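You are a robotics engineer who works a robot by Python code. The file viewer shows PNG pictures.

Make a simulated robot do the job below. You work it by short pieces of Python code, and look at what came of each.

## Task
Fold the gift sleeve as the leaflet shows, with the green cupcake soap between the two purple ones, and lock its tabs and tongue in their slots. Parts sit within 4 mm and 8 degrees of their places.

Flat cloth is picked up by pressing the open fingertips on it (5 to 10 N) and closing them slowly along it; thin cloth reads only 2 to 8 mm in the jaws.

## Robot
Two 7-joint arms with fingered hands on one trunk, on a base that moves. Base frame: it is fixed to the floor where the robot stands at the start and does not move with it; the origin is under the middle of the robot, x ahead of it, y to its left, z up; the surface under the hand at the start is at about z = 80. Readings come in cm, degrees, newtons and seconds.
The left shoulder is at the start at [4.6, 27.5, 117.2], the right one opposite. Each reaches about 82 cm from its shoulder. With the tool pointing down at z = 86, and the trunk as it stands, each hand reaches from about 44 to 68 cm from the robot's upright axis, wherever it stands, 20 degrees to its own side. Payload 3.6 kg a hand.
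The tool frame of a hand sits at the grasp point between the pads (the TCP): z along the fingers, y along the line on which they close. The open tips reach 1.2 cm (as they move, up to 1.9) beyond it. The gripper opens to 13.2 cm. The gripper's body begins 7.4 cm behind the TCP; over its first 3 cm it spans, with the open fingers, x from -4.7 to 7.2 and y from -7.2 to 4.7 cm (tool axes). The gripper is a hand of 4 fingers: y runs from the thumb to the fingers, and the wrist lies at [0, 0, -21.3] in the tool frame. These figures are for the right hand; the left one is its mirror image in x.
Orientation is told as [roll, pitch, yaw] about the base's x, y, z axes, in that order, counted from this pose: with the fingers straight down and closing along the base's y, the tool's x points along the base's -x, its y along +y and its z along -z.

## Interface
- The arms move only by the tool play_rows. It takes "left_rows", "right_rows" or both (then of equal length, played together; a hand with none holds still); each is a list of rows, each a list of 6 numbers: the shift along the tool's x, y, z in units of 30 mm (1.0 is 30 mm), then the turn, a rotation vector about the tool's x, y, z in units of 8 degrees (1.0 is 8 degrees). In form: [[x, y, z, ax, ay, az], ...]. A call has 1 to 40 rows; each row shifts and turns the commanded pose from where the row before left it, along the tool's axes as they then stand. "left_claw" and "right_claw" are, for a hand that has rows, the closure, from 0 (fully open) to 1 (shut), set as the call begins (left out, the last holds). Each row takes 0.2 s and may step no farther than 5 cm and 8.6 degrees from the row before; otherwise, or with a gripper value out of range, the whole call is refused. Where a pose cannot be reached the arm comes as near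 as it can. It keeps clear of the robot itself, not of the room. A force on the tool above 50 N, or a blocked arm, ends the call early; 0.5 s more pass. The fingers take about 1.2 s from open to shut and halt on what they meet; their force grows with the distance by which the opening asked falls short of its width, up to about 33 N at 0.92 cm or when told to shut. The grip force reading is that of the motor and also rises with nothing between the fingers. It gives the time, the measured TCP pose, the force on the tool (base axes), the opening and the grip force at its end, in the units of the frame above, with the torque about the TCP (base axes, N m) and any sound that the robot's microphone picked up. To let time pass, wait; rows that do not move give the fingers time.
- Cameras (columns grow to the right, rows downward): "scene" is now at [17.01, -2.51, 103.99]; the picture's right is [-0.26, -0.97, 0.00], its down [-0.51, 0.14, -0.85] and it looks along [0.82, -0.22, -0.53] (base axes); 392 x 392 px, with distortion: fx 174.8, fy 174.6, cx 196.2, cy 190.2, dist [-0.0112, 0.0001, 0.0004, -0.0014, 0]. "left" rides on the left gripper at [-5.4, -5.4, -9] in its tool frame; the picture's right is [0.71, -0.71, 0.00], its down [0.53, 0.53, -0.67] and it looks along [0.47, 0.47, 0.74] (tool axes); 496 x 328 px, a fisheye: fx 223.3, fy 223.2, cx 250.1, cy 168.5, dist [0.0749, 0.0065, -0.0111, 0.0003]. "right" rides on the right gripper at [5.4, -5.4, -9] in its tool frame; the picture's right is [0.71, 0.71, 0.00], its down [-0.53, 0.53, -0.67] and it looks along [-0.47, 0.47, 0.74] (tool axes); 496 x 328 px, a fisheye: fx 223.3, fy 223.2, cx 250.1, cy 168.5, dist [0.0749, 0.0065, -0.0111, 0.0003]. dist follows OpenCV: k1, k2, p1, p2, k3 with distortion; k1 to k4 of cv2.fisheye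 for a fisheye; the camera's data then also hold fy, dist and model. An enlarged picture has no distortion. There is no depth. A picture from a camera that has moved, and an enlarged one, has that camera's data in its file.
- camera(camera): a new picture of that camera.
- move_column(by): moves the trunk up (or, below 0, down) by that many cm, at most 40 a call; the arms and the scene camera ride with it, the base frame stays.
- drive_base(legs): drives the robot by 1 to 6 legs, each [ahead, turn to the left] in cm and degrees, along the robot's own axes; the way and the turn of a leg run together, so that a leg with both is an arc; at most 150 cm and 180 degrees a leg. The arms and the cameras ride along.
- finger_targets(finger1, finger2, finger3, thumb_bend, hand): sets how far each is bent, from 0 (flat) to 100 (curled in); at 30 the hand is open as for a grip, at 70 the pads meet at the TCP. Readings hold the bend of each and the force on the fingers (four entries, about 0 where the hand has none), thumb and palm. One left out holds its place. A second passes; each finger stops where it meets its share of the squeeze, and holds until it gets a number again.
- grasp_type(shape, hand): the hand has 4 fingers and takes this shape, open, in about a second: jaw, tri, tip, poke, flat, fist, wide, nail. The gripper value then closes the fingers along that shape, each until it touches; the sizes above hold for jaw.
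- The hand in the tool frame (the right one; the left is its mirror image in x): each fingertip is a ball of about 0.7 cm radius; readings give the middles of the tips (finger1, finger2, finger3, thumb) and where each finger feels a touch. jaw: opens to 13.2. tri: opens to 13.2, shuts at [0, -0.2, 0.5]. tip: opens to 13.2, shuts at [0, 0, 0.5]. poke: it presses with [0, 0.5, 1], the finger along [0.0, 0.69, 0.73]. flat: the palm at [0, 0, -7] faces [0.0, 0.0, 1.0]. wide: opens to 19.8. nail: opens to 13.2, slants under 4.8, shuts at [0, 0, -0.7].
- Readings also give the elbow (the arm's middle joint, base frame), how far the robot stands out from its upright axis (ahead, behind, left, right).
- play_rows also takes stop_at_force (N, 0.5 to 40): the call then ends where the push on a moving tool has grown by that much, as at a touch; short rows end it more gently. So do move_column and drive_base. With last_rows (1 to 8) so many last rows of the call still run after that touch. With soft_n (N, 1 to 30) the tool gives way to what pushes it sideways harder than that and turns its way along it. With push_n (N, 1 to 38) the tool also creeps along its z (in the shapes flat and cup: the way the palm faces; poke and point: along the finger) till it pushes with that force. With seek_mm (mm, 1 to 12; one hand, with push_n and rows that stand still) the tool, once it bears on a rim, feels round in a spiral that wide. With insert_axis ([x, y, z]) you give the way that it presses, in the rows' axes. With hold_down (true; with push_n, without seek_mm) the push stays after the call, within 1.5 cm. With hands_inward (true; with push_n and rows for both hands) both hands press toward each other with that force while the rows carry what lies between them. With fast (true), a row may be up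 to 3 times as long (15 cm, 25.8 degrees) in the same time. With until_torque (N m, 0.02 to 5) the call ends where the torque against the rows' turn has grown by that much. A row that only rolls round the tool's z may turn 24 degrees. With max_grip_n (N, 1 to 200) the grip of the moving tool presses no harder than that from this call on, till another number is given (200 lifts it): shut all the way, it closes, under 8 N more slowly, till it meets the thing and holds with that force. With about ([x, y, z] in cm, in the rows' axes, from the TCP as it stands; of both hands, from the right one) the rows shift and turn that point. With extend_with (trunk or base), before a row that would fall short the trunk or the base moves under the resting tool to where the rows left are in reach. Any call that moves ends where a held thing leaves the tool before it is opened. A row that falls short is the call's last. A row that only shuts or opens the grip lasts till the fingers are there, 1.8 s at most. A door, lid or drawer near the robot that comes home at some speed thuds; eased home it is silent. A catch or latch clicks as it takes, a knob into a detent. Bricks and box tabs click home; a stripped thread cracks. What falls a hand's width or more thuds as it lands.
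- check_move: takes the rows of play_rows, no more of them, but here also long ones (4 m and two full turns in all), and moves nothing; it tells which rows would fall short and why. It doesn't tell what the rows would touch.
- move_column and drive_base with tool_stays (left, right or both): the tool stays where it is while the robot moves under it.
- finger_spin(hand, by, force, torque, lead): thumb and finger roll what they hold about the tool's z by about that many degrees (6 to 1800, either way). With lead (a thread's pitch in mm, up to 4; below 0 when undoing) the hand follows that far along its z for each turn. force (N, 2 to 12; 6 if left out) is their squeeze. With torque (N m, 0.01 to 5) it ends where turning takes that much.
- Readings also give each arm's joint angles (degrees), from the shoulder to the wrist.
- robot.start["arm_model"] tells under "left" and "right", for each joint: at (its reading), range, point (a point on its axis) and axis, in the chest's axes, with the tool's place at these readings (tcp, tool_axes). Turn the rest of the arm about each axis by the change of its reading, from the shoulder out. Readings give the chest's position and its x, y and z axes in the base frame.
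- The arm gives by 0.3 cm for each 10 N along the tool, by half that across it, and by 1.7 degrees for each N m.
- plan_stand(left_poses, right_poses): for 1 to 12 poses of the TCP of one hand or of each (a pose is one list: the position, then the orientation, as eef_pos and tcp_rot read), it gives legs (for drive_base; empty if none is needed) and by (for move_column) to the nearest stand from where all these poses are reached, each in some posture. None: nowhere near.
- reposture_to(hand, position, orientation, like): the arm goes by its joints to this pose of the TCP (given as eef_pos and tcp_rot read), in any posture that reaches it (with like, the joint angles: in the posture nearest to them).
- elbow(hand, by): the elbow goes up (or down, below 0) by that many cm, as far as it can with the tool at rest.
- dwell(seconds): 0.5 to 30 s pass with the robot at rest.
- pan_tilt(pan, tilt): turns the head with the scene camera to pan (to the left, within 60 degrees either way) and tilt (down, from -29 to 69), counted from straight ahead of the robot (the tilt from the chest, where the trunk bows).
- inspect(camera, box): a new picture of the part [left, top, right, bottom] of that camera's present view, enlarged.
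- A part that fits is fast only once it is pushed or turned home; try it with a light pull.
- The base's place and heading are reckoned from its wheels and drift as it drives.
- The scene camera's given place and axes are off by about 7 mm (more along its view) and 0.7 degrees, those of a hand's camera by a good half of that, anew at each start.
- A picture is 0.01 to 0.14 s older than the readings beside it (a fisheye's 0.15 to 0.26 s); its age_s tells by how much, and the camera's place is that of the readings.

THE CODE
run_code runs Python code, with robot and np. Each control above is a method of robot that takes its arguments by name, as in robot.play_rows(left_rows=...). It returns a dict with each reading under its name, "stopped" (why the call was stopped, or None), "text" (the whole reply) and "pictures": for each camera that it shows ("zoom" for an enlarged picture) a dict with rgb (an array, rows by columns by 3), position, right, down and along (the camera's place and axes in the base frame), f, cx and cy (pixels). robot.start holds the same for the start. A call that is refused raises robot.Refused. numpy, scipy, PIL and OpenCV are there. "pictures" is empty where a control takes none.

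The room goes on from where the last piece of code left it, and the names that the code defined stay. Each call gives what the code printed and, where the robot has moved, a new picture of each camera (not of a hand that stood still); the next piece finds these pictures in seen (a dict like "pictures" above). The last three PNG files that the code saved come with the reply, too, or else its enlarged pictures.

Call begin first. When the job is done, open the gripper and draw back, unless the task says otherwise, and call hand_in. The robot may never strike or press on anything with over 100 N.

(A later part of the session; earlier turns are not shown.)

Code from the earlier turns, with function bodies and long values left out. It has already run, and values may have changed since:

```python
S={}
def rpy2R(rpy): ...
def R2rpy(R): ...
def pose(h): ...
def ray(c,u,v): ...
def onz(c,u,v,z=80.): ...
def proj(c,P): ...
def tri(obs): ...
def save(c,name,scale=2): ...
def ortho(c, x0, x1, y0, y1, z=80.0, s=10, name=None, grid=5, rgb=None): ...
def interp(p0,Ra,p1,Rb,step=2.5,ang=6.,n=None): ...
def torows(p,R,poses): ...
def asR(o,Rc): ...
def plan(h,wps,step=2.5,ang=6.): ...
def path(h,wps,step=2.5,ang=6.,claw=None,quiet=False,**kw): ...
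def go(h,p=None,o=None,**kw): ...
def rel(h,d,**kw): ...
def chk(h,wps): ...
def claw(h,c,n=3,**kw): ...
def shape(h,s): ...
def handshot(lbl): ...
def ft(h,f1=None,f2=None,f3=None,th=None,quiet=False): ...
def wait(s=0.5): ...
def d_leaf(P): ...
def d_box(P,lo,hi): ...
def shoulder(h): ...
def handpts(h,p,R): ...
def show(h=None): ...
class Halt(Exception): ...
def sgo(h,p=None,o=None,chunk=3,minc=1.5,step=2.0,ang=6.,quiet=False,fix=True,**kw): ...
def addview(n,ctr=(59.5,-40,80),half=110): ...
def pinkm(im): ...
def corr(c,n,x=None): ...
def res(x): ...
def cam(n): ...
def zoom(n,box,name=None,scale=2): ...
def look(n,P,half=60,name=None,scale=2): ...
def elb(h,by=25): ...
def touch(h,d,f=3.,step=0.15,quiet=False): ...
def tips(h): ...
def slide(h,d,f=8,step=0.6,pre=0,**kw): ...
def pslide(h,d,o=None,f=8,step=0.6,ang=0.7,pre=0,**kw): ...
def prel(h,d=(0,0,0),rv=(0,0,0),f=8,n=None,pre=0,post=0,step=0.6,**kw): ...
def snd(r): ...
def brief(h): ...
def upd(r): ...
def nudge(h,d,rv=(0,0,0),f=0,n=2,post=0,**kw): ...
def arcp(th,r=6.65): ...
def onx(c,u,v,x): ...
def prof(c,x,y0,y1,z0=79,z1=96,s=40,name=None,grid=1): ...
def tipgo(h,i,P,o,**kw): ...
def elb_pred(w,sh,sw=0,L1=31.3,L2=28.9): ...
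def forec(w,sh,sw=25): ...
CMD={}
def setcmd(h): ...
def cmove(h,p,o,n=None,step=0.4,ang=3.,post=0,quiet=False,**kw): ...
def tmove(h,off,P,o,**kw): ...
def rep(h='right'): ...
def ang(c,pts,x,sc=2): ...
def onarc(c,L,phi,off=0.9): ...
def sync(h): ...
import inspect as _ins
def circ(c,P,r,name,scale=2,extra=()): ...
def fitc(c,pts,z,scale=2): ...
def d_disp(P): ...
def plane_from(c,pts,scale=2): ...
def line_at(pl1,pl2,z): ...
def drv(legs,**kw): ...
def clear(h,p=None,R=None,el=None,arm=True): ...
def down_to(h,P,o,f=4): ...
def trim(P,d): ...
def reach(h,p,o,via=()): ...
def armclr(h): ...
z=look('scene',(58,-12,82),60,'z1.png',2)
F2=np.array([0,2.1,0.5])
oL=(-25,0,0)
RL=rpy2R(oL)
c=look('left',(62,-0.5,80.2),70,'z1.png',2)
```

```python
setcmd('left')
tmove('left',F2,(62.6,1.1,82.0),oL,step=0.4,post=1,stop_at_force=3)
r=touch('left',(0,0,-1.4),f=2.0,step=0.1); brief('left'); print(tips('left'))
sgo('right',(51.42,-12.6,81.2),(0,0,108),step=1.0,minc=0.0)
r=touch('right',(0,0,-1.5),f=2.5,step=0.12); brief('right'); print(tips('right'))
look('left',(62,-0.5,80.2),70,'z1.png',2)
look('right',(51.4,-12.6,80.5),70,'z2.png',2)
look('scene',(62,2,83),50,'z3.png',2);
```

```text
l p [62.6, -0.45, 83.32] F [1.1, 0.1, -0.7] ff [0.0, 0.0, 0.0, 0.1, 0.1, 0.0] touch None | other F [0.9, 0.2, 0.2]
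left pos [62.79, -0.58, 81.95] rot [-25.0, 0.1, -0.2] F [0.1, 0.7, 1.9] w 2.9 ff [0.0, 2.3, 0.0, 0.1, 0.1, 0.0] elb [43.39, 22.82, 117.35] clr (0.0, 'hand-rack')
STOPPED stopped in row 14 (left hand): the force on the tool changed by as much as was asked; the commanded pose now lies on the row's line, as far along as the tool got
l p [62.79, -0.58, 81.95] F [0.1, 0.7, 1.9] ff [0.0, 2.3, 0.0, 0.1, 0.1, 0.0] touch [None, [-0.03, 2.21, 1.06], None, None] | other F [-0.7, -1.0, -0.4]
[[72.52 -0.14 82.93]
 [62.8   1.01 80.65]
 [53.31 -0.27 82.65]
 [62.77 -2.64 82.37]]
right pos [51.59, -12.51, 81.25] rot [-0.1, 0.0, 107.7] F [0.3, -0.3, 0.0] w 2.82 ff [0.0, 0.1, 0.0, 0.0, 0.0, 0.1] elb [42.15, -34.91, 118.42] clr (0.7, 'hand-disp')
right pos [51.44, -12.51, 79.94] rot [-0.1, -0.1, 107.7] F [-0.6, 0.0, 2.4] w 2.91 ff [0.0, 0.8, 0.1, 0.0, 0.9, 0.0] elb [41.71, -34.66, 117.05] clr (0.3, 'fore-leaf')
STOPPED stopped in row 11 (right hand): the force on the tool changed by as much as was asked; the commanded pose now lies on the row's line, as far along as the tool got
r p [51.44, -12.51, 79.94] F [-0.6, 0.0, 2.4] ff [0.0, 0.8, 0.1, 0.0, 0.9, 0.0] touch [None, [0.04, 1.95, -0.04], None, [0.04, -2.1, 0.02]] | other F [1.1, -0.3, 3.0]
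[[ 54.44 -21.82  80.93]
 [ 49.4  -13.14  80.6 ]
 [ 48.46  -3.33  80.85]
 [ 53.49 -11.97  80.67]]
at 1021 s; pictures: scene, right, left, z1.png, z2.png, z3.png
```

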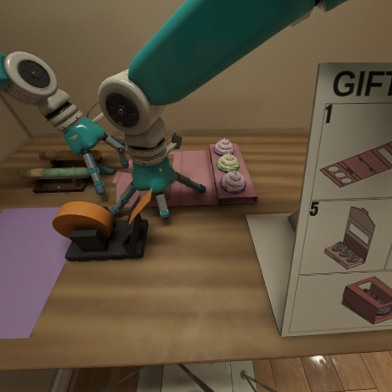

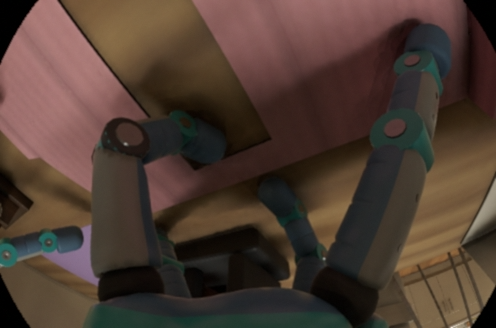

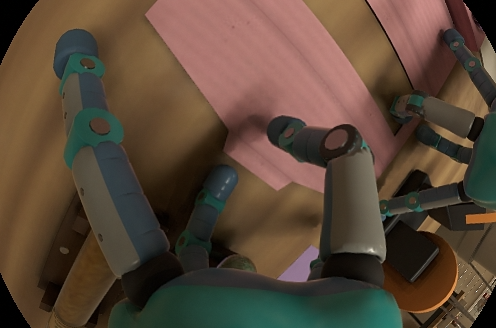

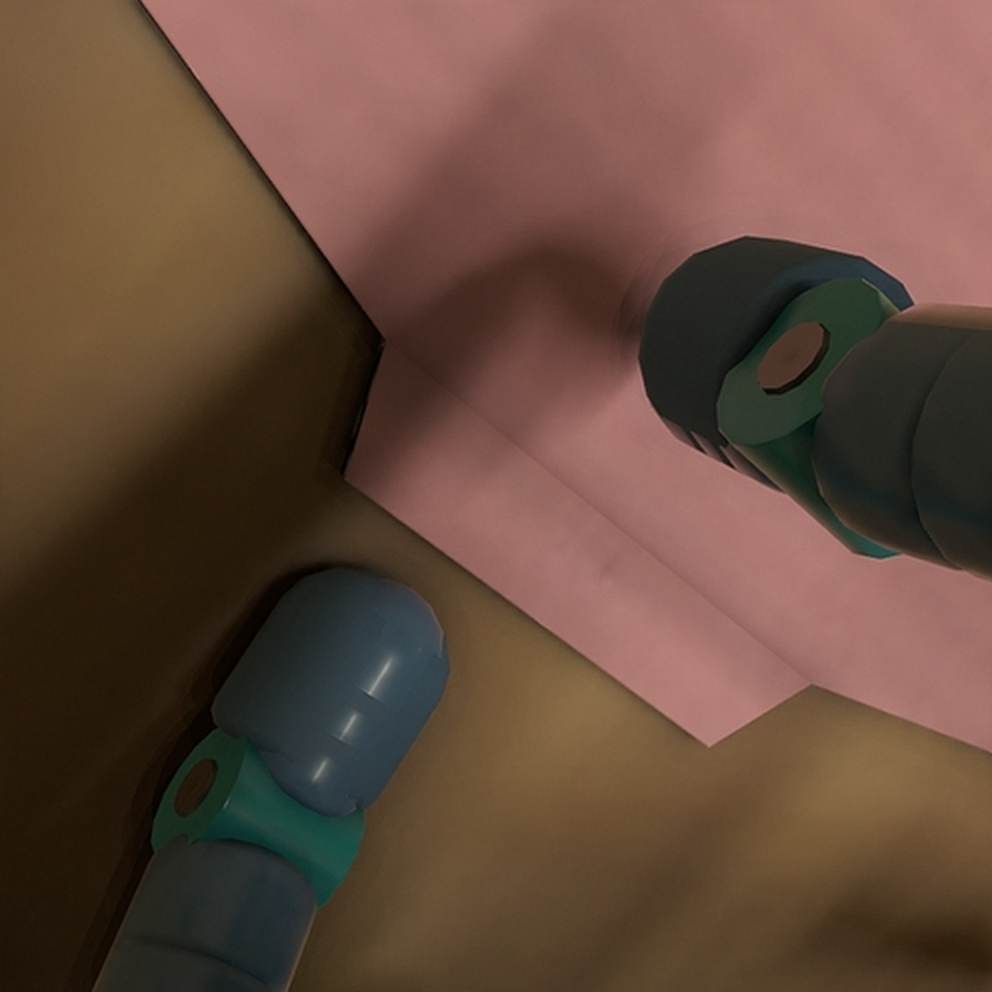

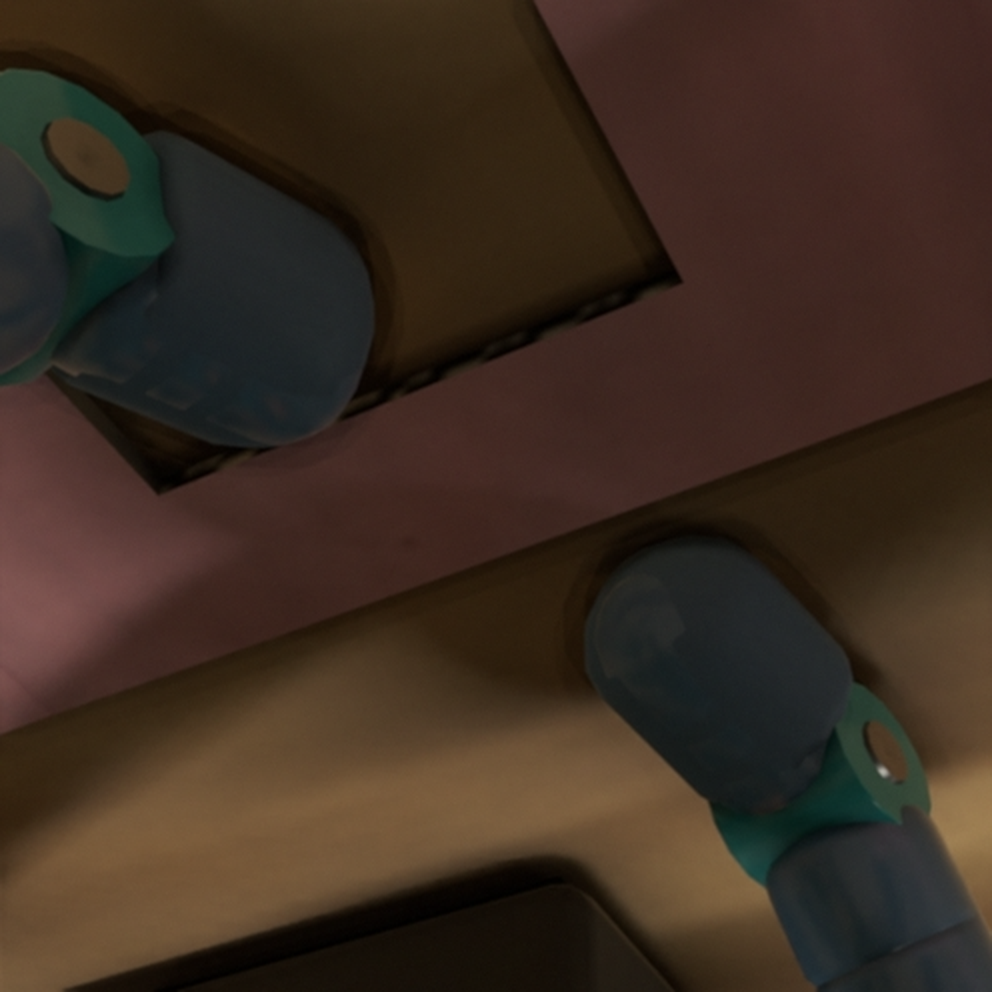

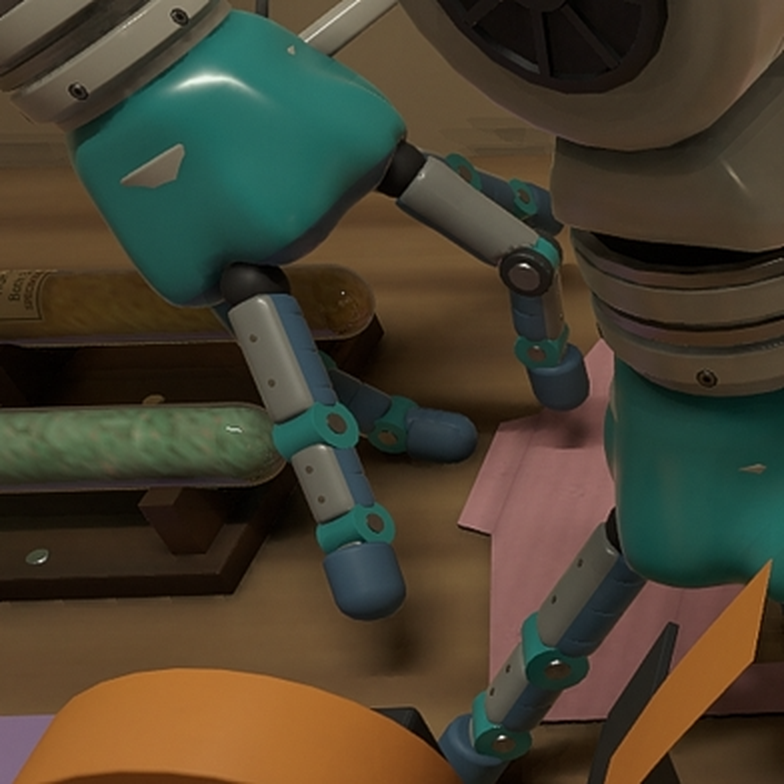

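```python
setcmd('left'); tmove('left',F2,(62.4,1.0,80.8),oL,step=0.3,post=2); print(tips('left')[1])
prel('right',(0,0,0),f=5,n=1,pre=3)
r=upd(robot.play_rows(right_rows=[[0]*6]*8,right_claw=1.0,max_grip_n=7,push_n=5)); snd(r); brief('right')
setcmd('right'); p,R=CMD['right']
cmove('right',p+[0,-0.1,1.35],R,step=0.3)
if S['right_grip_width']>1.2:
    tmove('left',F2,(62.0,-0.3,80.78),oL,step=0.4,post=1)
print(tips('left'),S['right_grip_width'],S['right_eef_pos'])
look('left',(62,-0.5,81),70,'z1.png',2)
look('scene',(61,-1,82),33,'z3.png',2);
```

```text
l p [62.36, -0.72, 82.18] F [0.0, -1.1, 0.5] ff [0.1, 0.9, 0.0, 0.0, 0.0, 0.0] touch [None, [-0.04, 2.39, 1.32], None, None] | other F [0.4, -0.4, 2.8]
[62.36  1.16 80.57]
right pos [51.54, -12.51, 80.01] rot [-0.1, 0.0, 107.7] F [-1.2, 0.0, 4.5] w 2.98 ff [0.0, 2.7, 0.1, 0.0, 2.0, 0.0] elb [41.54, -34.6, 117.0] clr (0.3, 'fore-leaf')
r p [51.58, -12.55, 79.95] F [-0.8, -0.6, 5.1] ff [2.4, 5.7, 2.1, 0.0, 4.7, 0.0] touch [[9.45, -0.01, -0.31], [0.24, 1.16, -0.04], [-9.3, 0.03, -0.09], [-0.38, -1.04, -0.24]] | other F [-0.6, -0.7, -0.5]
r p [51.67, -12.76, 81.16] F [1.1, -0.6, 0.4] ff [1.3, 5.3, 0.0, 0.0, 5.6, 0.0] touch [[8.29, 0.01, 0.52], [0.4, 1.11, -0.11], None, [-0.43, -0.97, -0.01]] | other F [-0.6, -0.5, 0.8]
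l p [61.86, -1.86, 82.22] F [-0.6, 0.5, 0.4] ff [0.1, 0.0, 0.1, 0.0, 0.3, 0.0] touch None | other F [0.8, -1.0, 0.4]
[[71.59 -1.41 83.2 ]
 [61.86 -0.22 80.88]
 [52.41 -1.48 83.01]
 [61.84 -3.92 82.65]] 1.54 [51.66, -12.76, 81.18]
at 1028 s; pictures: scene, right, left, z1.png, z3.png
```

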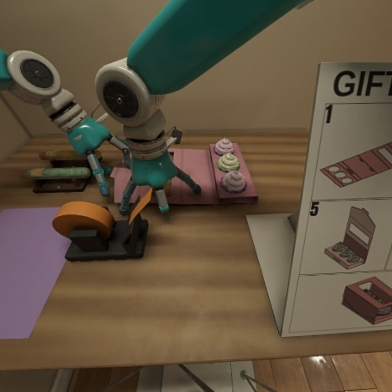

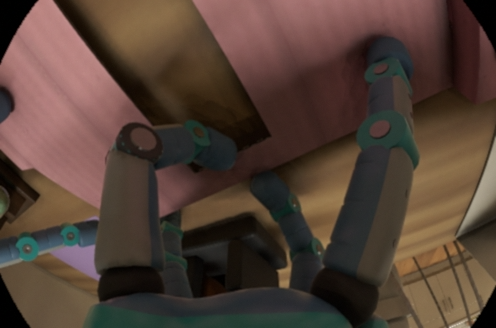

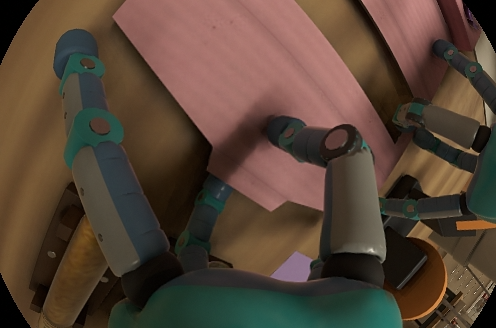

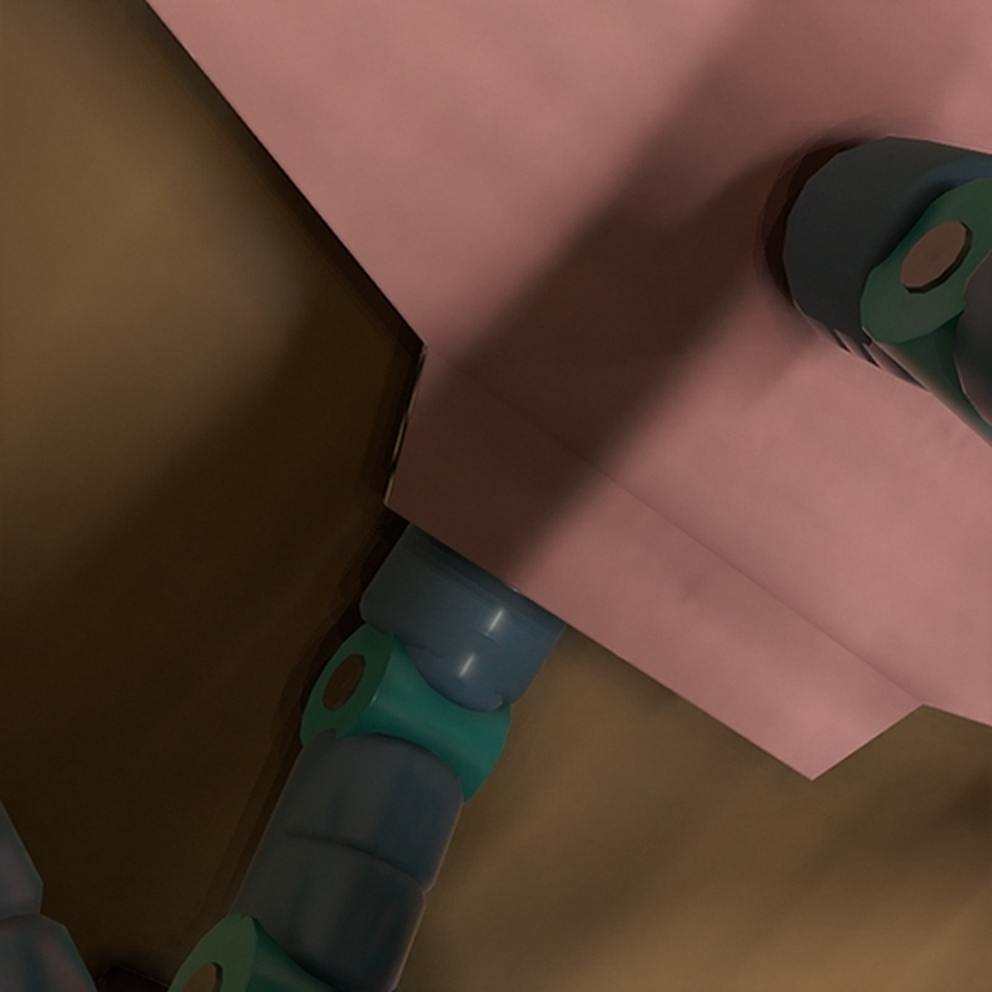

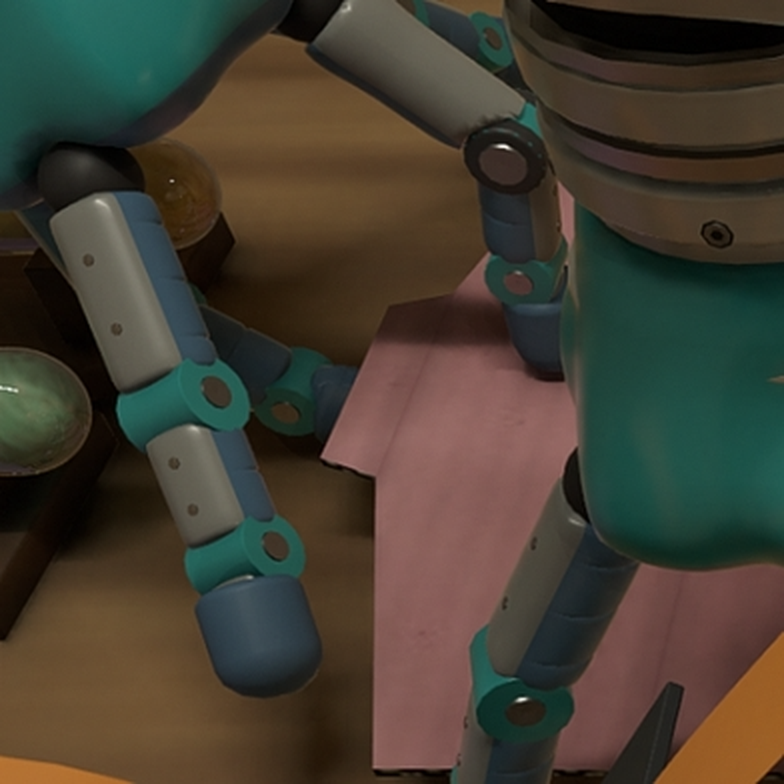

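```python
p,R=CMD['right']
cmove('right',p+[0,0.1,-1.0],R,step=0.3,post=1)
claw('right',0.78,max_grip_n=200)
sgo('right',(52.2,-13,84),(0,0,108),step=1.0,minc=0.0)
sgo('right',(55,-17,92),(0,0,90),step=1.5,minc=0.0)
brief('left'); print(tips('left'))
c1=look('left',(62,-0.5,81),70,'z1.png',2)
c2=look('scene',(61,-1,82),33,'z3.png',2);
```

```text
r p [51.66, -12.67, 80.73] F [-2.4, -5.7, 18.0] ff [8.2, 6.3, 11.4, 0.0, 5.3, 0.0] touch [[8.41, 0.02, 0.41], [0.39, 1.09, 0.03], [-7.96, 0.03, 0.66], [-0.39, -1.11, -0.07]] | other F [-0.5, 0.2, -0.3]
right pos [51.76, -12.49, 80.83] rot [-0.1, -0.2, 107.5] F [-0.4, -1.1, 0.9] w 2.82 ff [0.0, 0.0, 0.0, 0.1, 0.1, 0.0] elb [41.84, -35.34, 117.78] clr (0.7, 'fore-leaf')
right pos [52.1, -13.0, 83.85] rot [0.1, 0.1, 108.0] F [-0.4, -0.2, 0.3] w 2.82 ff [0.0, 0.1, 0.0, 0.1, 0.0, 0.1] elb [42.67, -36.03, 119.85] clr (1.7, 'hand-disp')
right pos [54.96, -17.08, 92.02] rot [-0.3, 0.2, 89.9] F [-0.1, -0.3, 0.1] w 2.82 ff [0.0, 0.0, 0.0, 0.0, 0.0, 0.0] elb [44.05, -40.96, 126.37] clr (6.7, 'hand-disp')
l p [61.93, -1.99, 82.14] F [0.0, -0.2, -0.3] ff [0.0, 0.1, 0.1, 0.0, 0.1, 0.1] touch None | other F [-0.1, -0.3, 0.1]
[[71.67 -1.54 83.11]
 [61.93 -0.35 80.8 ]
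 [52.48 -1.61 82.95]
 [61.91 -4.05 82.57]]
at 1040 s; pictures: scene, right, z1.png, z3.png
```

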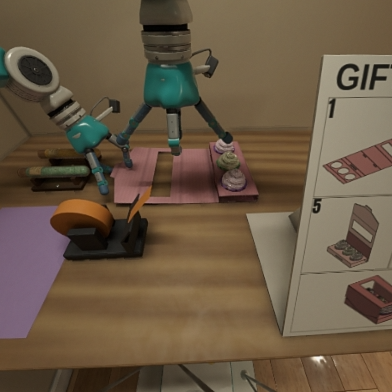

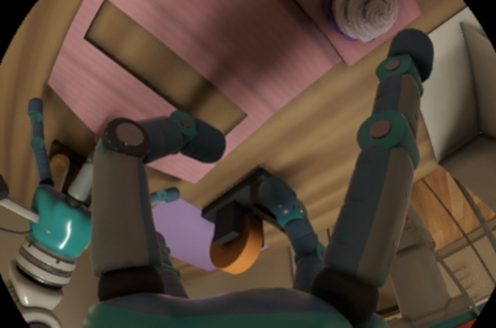

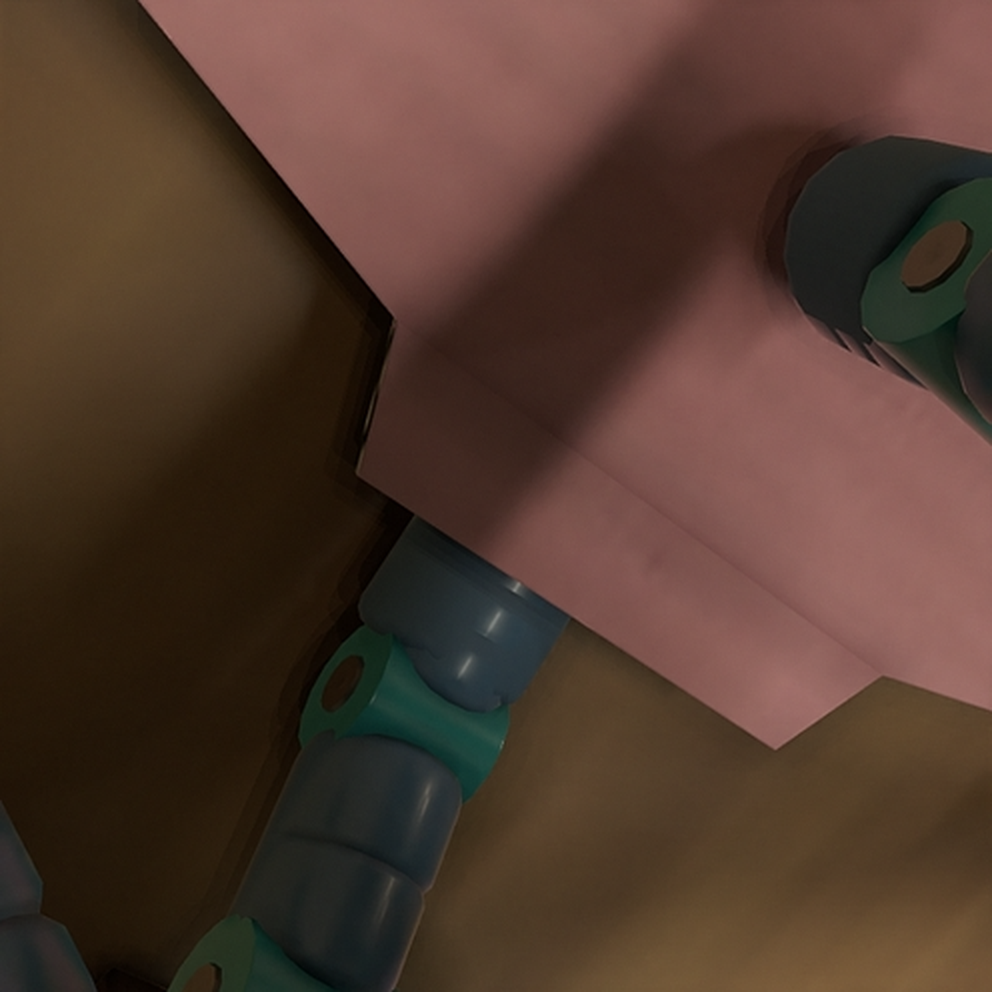

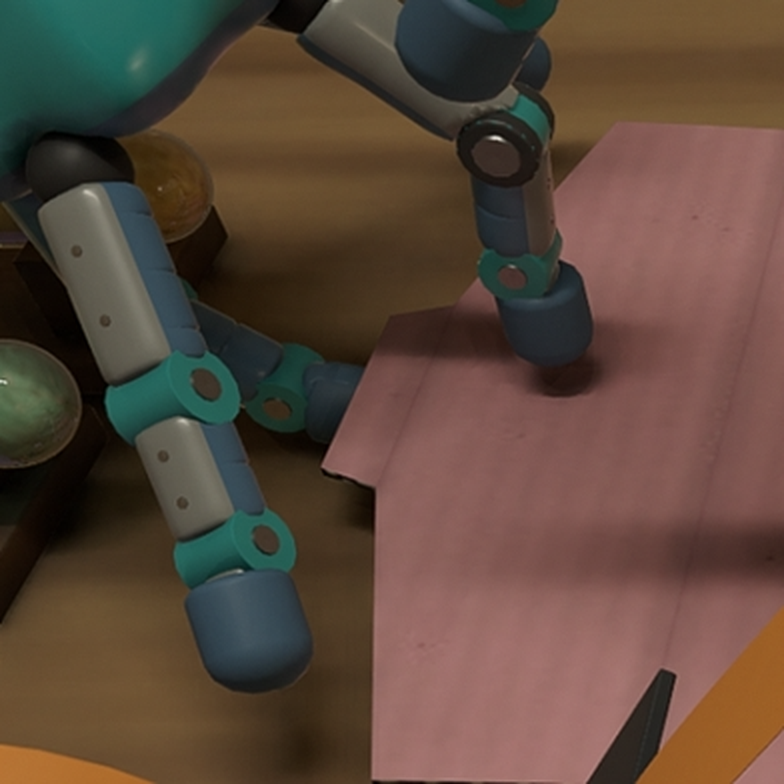

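```python
sgo('right',(57,-19,94),(0,0,45),step=1.5)
shape('right','jaw'); claw('right',0.32)
elb('right',20)
sgo('right',(57,-18.9,84),(0,0,45),step=1.5,minc=0.0)
print(armclr('right'))
r=touch('right',(0,0,-3.0),f=3.0,step=0.15); brief('right'); print(tips('right'),armclr('right'))
prel('right',(0,0,0),f=14,n=1,pre=5,hold_down=True); brief('right'); brief('left')
c1=look('left',(62,-0.5,81),70,'z1.png',2)
c2=look('right',(61,-1,82),50,'z3.png',2);
```

```text
right pos [57.01, -18.86, 93.93] rot [0.3, -0.1, 45.2] F [0.9, -0.7, -0.7] w 2.82 ff [0.0, 0.1, 0.0, 0.1, 0.1, 0.0] elb [44.11, -41.67, 128.07] clr (10.0, 'hand-disp')
right jaw tips [[6.98, -0.01, 0.76], [0.05, 7.19, 0.62], [-7.38, 0.02, 0.53], [-0.02, -7.23, 0.54]] bend [30.0, 31.0, 29.0, 31.0] w 13.16
right pos [57.01, -18.85, 93.92] rot [0.3, -0.1, 45.2] F [-0.3, -0.2, -0.5] w 8.83 ff [0.0, 0.0, 0.0, 0.1, 0.0, 0.0] elb [44.11, -41.67, 128.07] clr (8.4, 'hand-disp')
right pos [57.0, -18.81, 93.95] rot [0.3, 0.0, 45.2] F [0.5, -1.6, 0.2] w 8.83 ff [0.0, 0.1, 0.0, 0.1, 0.1, 0.0] elb [42.37, -36.82, 132.88] clr (8.4, 'hand-disp')
[113.8, 7.5, -127.2, 71.0, 139.8, -48.3, -80.3]
right pos [56.9, -18.72, 83.94] rot [-0.1, 0.1, 45.3] F [0.1, 0.6, 0.0] w 8.83 ff [0.1, 0.1, 0.0, 0.0, 0.0, 0.0] elb [43.61, -37.04, 123.38] clr (4.7, 'fore-leaf')
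4.7
right pos [56.86, -18.84, 81.69] rot [0.0, 0.0, 45.3] F [0.0, 0.6, 0.3] w 8.83 ff [0.0, 0.1, 0.3, 0.1, 0.0, 0.0] elb [43.24, -36.41, 121.27] clr (3.0, 'fore-leaf')
STOPPED stopped in row 18 (right hand): the force on the tool changed by as much as was asked; the commanded pose now lies on the row's line, as far along as the tool got
r p [56.86, -18.84, 81.69] F [0.0, 0.6, 0.3] ff [0.0, 0.1, 0.3, 0.1, 0.0, 0.0] touch [None, None, [-5.42, 0.4, 1.28], None] | other F [-0.7, 0.2, -1.2]
[[ 53.3  -22.51  81.21]
 [ 53.14 -15.22  81.17]
 [ 60.55 -15.2   81.15]
 [ 60.52 -22.38  81.15]] 3.0
right pos [57.0, -18.87, 81.5] rot [0.2, -0.2, 45.0] F [-0.1, -1.3, 15.4] w 9.0 ff [6.4, 4.1, 5.3, 0.0, 0.0, 0.0] elb [43.06, -36.86, 120.98] clr (2.7, 'fore-leaf')
r p [57.0, -18.87, 81.5] F [-0.1, -1.3, 15.4] ff [6.4, 4.1, 5.3, 0.0, 0.0, 0.0] touch [[5.42, -0.1, 1.2], [0.04, 5.4, 1.29], [-5.26, -0.09, 1.29], None] | other F [1.0, 0.5, -1.3]
l p [61.82, -1.9, 82.24] F [1.0, 0.5, -1.3] ff [0.0, 1.0, 0.0, 0.0, 0.1, 0.0] touch [None, [-0.03, 1.91, 0.03], None, None] | other F [-0.1, -1.3, 15.4]
at 1056 s; pictures: scene, right, z1.png, z3.png
```

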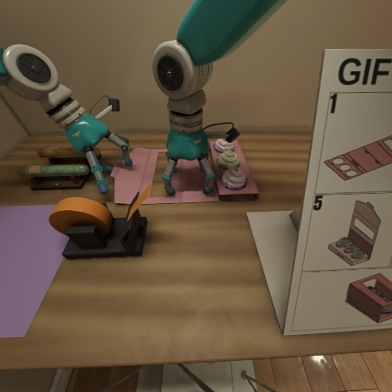

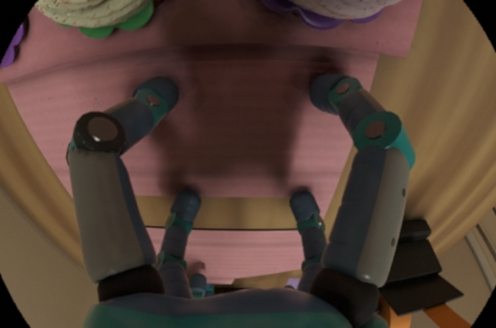

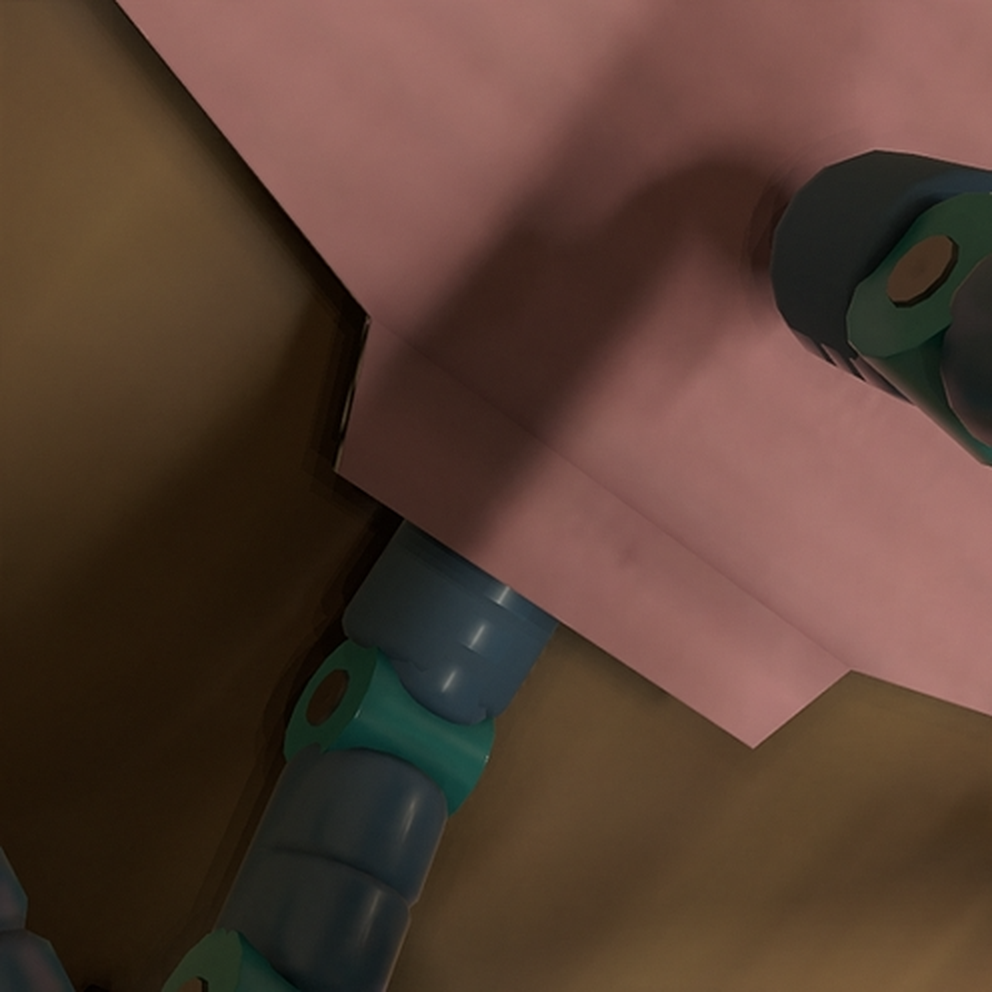

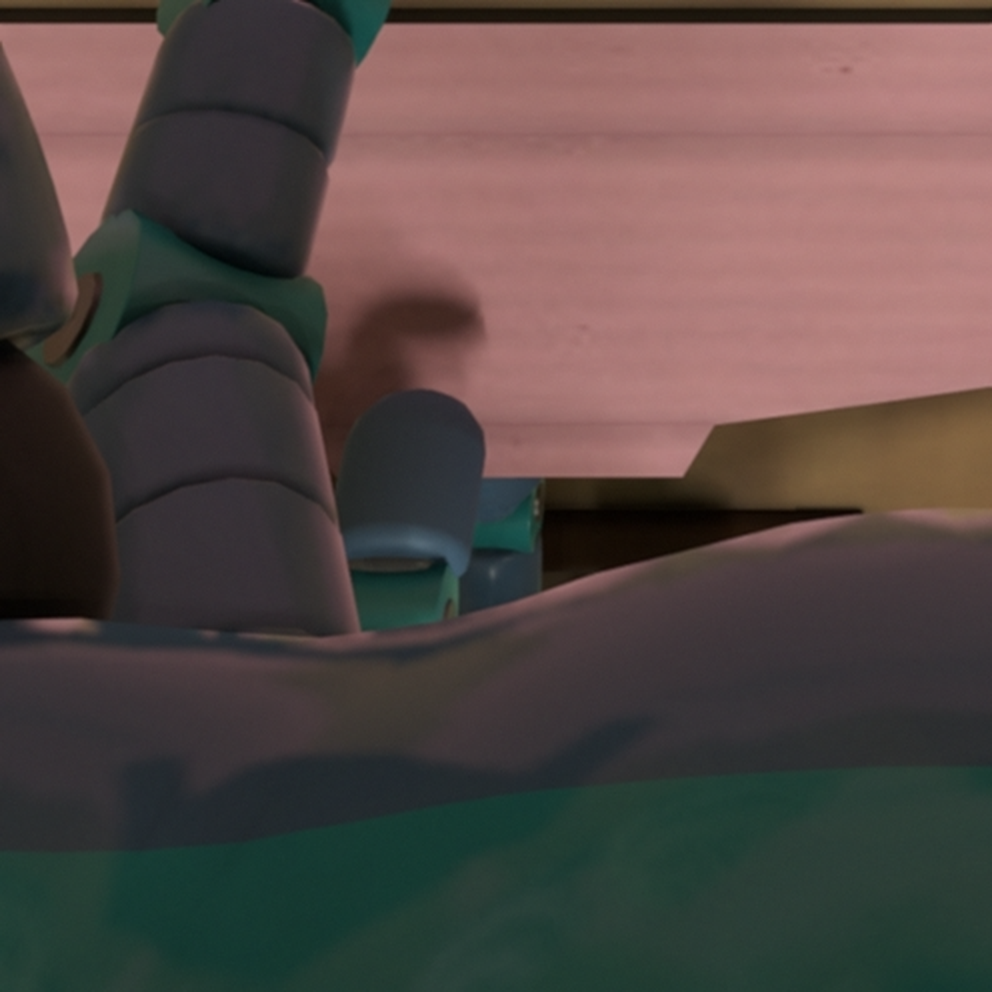

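```python
def st(y,z,roll,x=61.8,n=4,post=2):
    r=tmove('left',F2,(x,y,z),(roll,0,0),n=n,post=post,quiet=True)
    t=tips('left'); print('roll',roll,'f2',t[1].round(2),'th',t[3].round(2),'ff',S['left_finger forces'],'F',S['left_contact_force'],'touch',S.get('left_touch'),'| R',S['right_contact_force'])
    return r
setcmd('left')
st(-0.15,80.8,-16)
st(-0.1,80.8,-10)
st(-0.05,80.8,-5)
c1=look('left',(62,-1,81),60,'z1.png',2)
c2=look('scene',(61,-1,82),26,'z3.png',2);
```

```text
roll -16 f2 [61.95 -0.15 80.76] th [61.94 -4.1  82.  ] ff [0.1, 1.0, 0.1, 0.0, 0.0, 0.1] F [0.7, 0.0, -0.3] touch [None, [0.12, 1.93, 0.34], None, None] | R [-0.2, -0.3, 14.3]
roll -10 f2 [61.96 -0.07 80.66] th [61.94 -4.14 81.45] ff [0.0, 2.9, 0.0, 0.0, 0.0, 0.2] F [-0.6, 1.5, 0.4] touch [None, [0.01, 1.97, 0.73], None, None] | R [1.0, -1.9, 14.4]
roll -5 f2 [61.95  0.03 80.78] th [62.05 -4.3  81.38] ff [0.0, 2.9, 0.1, 0.0, 6.0, 0.0] F [-1.2, 0.6, 3.9] touch [None, [-0.01, 1.96, 0.11], None, [-0.01, -2.32, 1.2]] | R [0.8, -0.8, 11.8]
at 1063 s; pictures: scene, left, z1.png, z3.png
```

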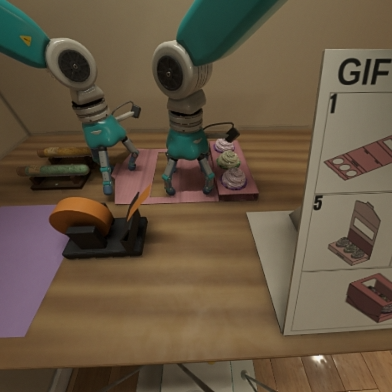

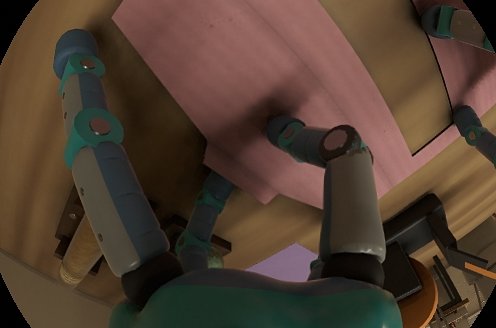

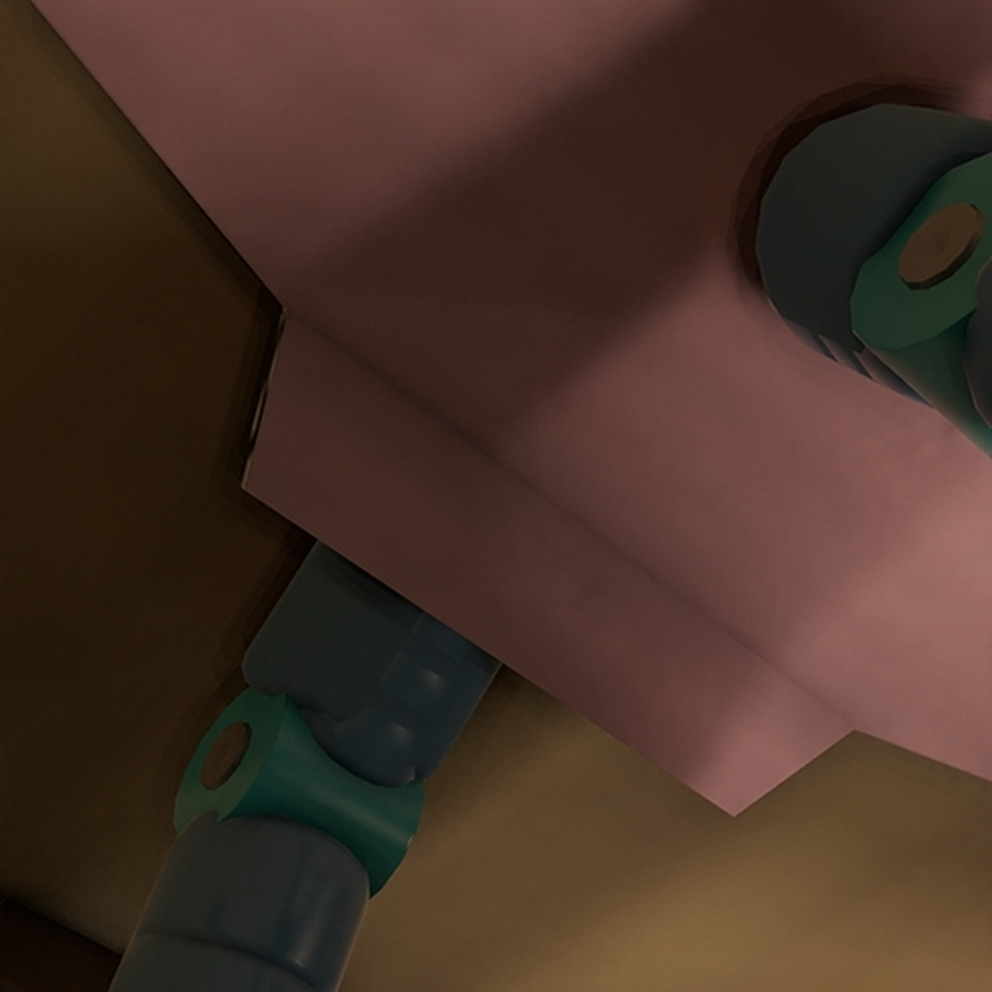

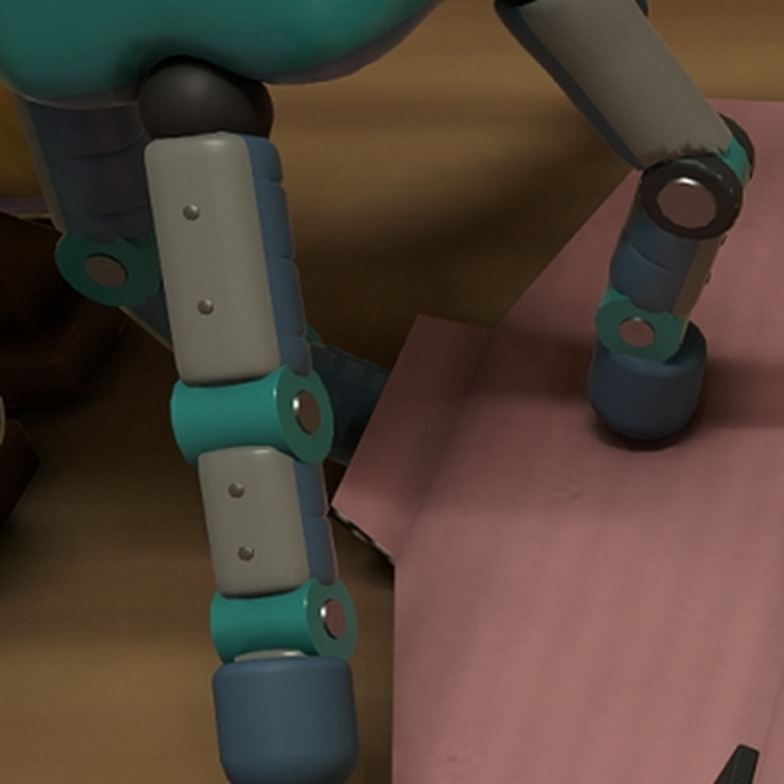

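```python
st(-0.1,80.8,-1)
st(-0.3,80.9,1)
c1=look('left',(62,-1,81),60,'z2.png',2)
st(-0.6,81.1,4)
c1=look('left',(62,-1,81),60,'z1.png',2)
c2=look('scene',(61,-1,82),26,'z3.png',2);
```

```text
roll -1 f2 [61.88 -0.27 80.88] th [61.89 -4.36 81.01] ff [0.0, 2.8, 0.1, 0.0, 7.2, 0.0] F [0.6, 0.5, 4.2] touch [None, [0.04, 1.72, 0.18], None, [0.1, -2.33, 1.19]] | R [0.0, -2.4, 14.8]
roll 1 f2 [61.95 -0.33 81.11] th [61.98 -4.43 81.08] ff [0.0, 2.3, 0.0, 0.1, 5.4, 0.0] F [-1.5, 2.5, 3.9] touch [None, [0.04, 1.65, 0.25], None, [0.05, -2.2, 1.36]] | R [0.1, -1.0, 13.8]
roll 4 f2 [61.92 -0.52 81.44] th [61.94 -4.61 81.17] ff [0.0, 1.7, 0.0, 0.0, 5.1, 0.0] F [-0.9, 3.8, 4.1] touch [None, [-0.02, 1.59, 0.59], None, [0.01, -2.1, 1.27]] | R [0.2, -1.8, 14.7]
at 1067 s; pictures: scene, left, z2.png, z1.png, z3.png
```

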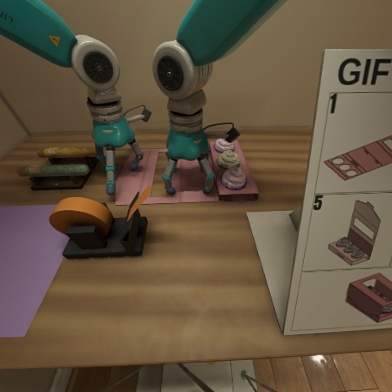

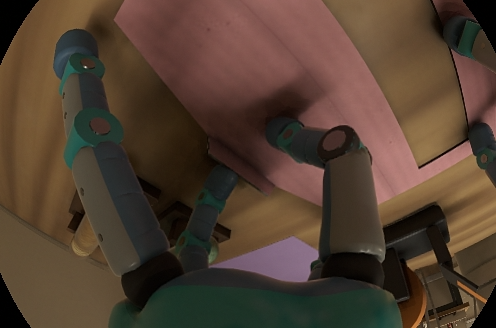

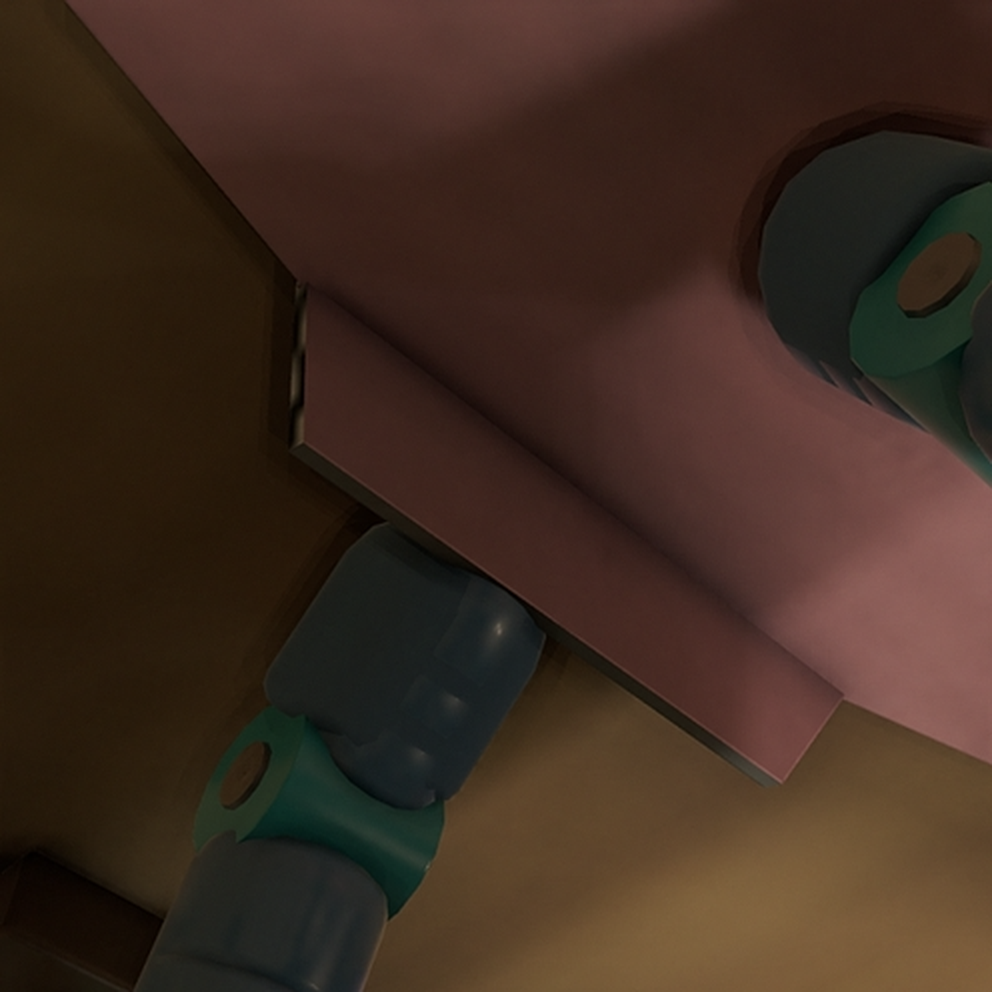

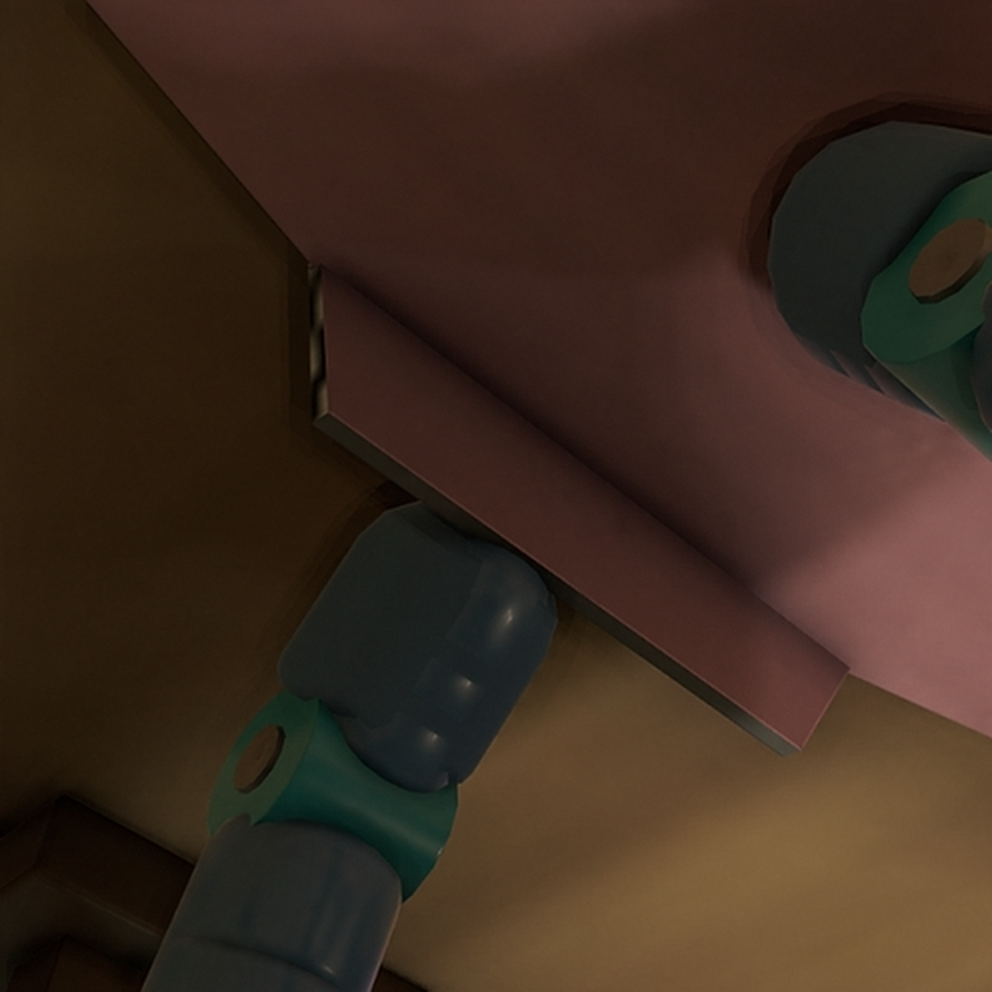

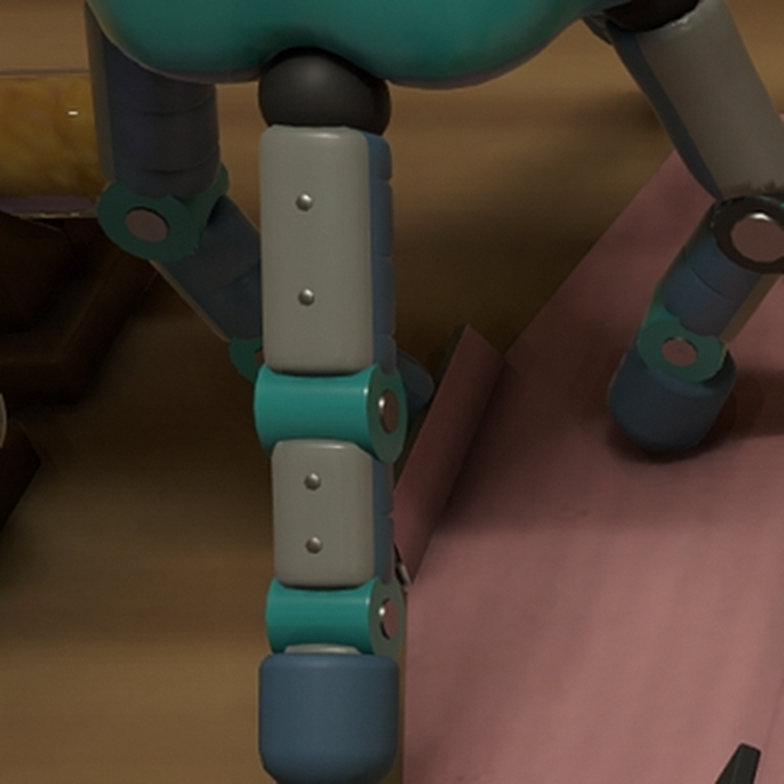

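```python
def tang(c,rf,tf,rn,tn,s=2):
    a=onx(c,rf[0]/s,rf[1]/s,64.07); b=onx(c,tf[0]/s,tf[1]/s,63.62); a2=onx(c,rn[0]/s,rn[1]/s,58.1); b2=onx(c,tn[0]/s,tn[1]/s,58.55)
    for u,v in((a,b),(a2,b2)):
        d=v-u; print(u.round(2),v.round(2),'len',np.hypot(d[1],d[2]).round(2),'ang',np.degrees(np.arctan2(d[2],d[1])).round(1))
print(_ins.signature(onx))
tang(c1,(325,266),(328,413),(850,670),(801,749))
st(-0.9,81.1,4)
st(-1.15,81.1,4)
c1=look('left',(62,-1.5,81),60,'z1.png',2)
c2=look('scene',(61,-1.5,82),26,'z3.png',2);
```

```text
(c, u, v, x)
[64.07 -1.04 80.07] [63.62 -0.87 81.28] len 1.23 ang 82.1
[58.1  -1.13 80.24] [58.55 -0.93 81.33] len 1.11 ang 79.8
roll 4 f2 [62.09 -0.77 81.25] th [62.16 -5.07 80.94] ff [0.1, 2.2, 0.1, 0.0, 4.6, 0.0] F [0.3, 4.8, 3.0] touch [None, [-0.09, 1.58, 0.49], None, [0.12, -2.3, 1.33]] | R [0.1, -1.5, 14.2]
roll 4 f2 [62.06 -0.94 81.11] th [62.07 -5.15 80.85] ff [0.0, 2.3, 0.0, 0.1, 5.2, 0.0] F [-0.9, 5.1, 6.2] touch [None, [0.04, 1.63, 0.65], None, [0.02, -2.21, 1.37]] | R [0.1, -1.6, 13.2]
at 1070 s; pictures: scene, left, z1.png, z3.png
```

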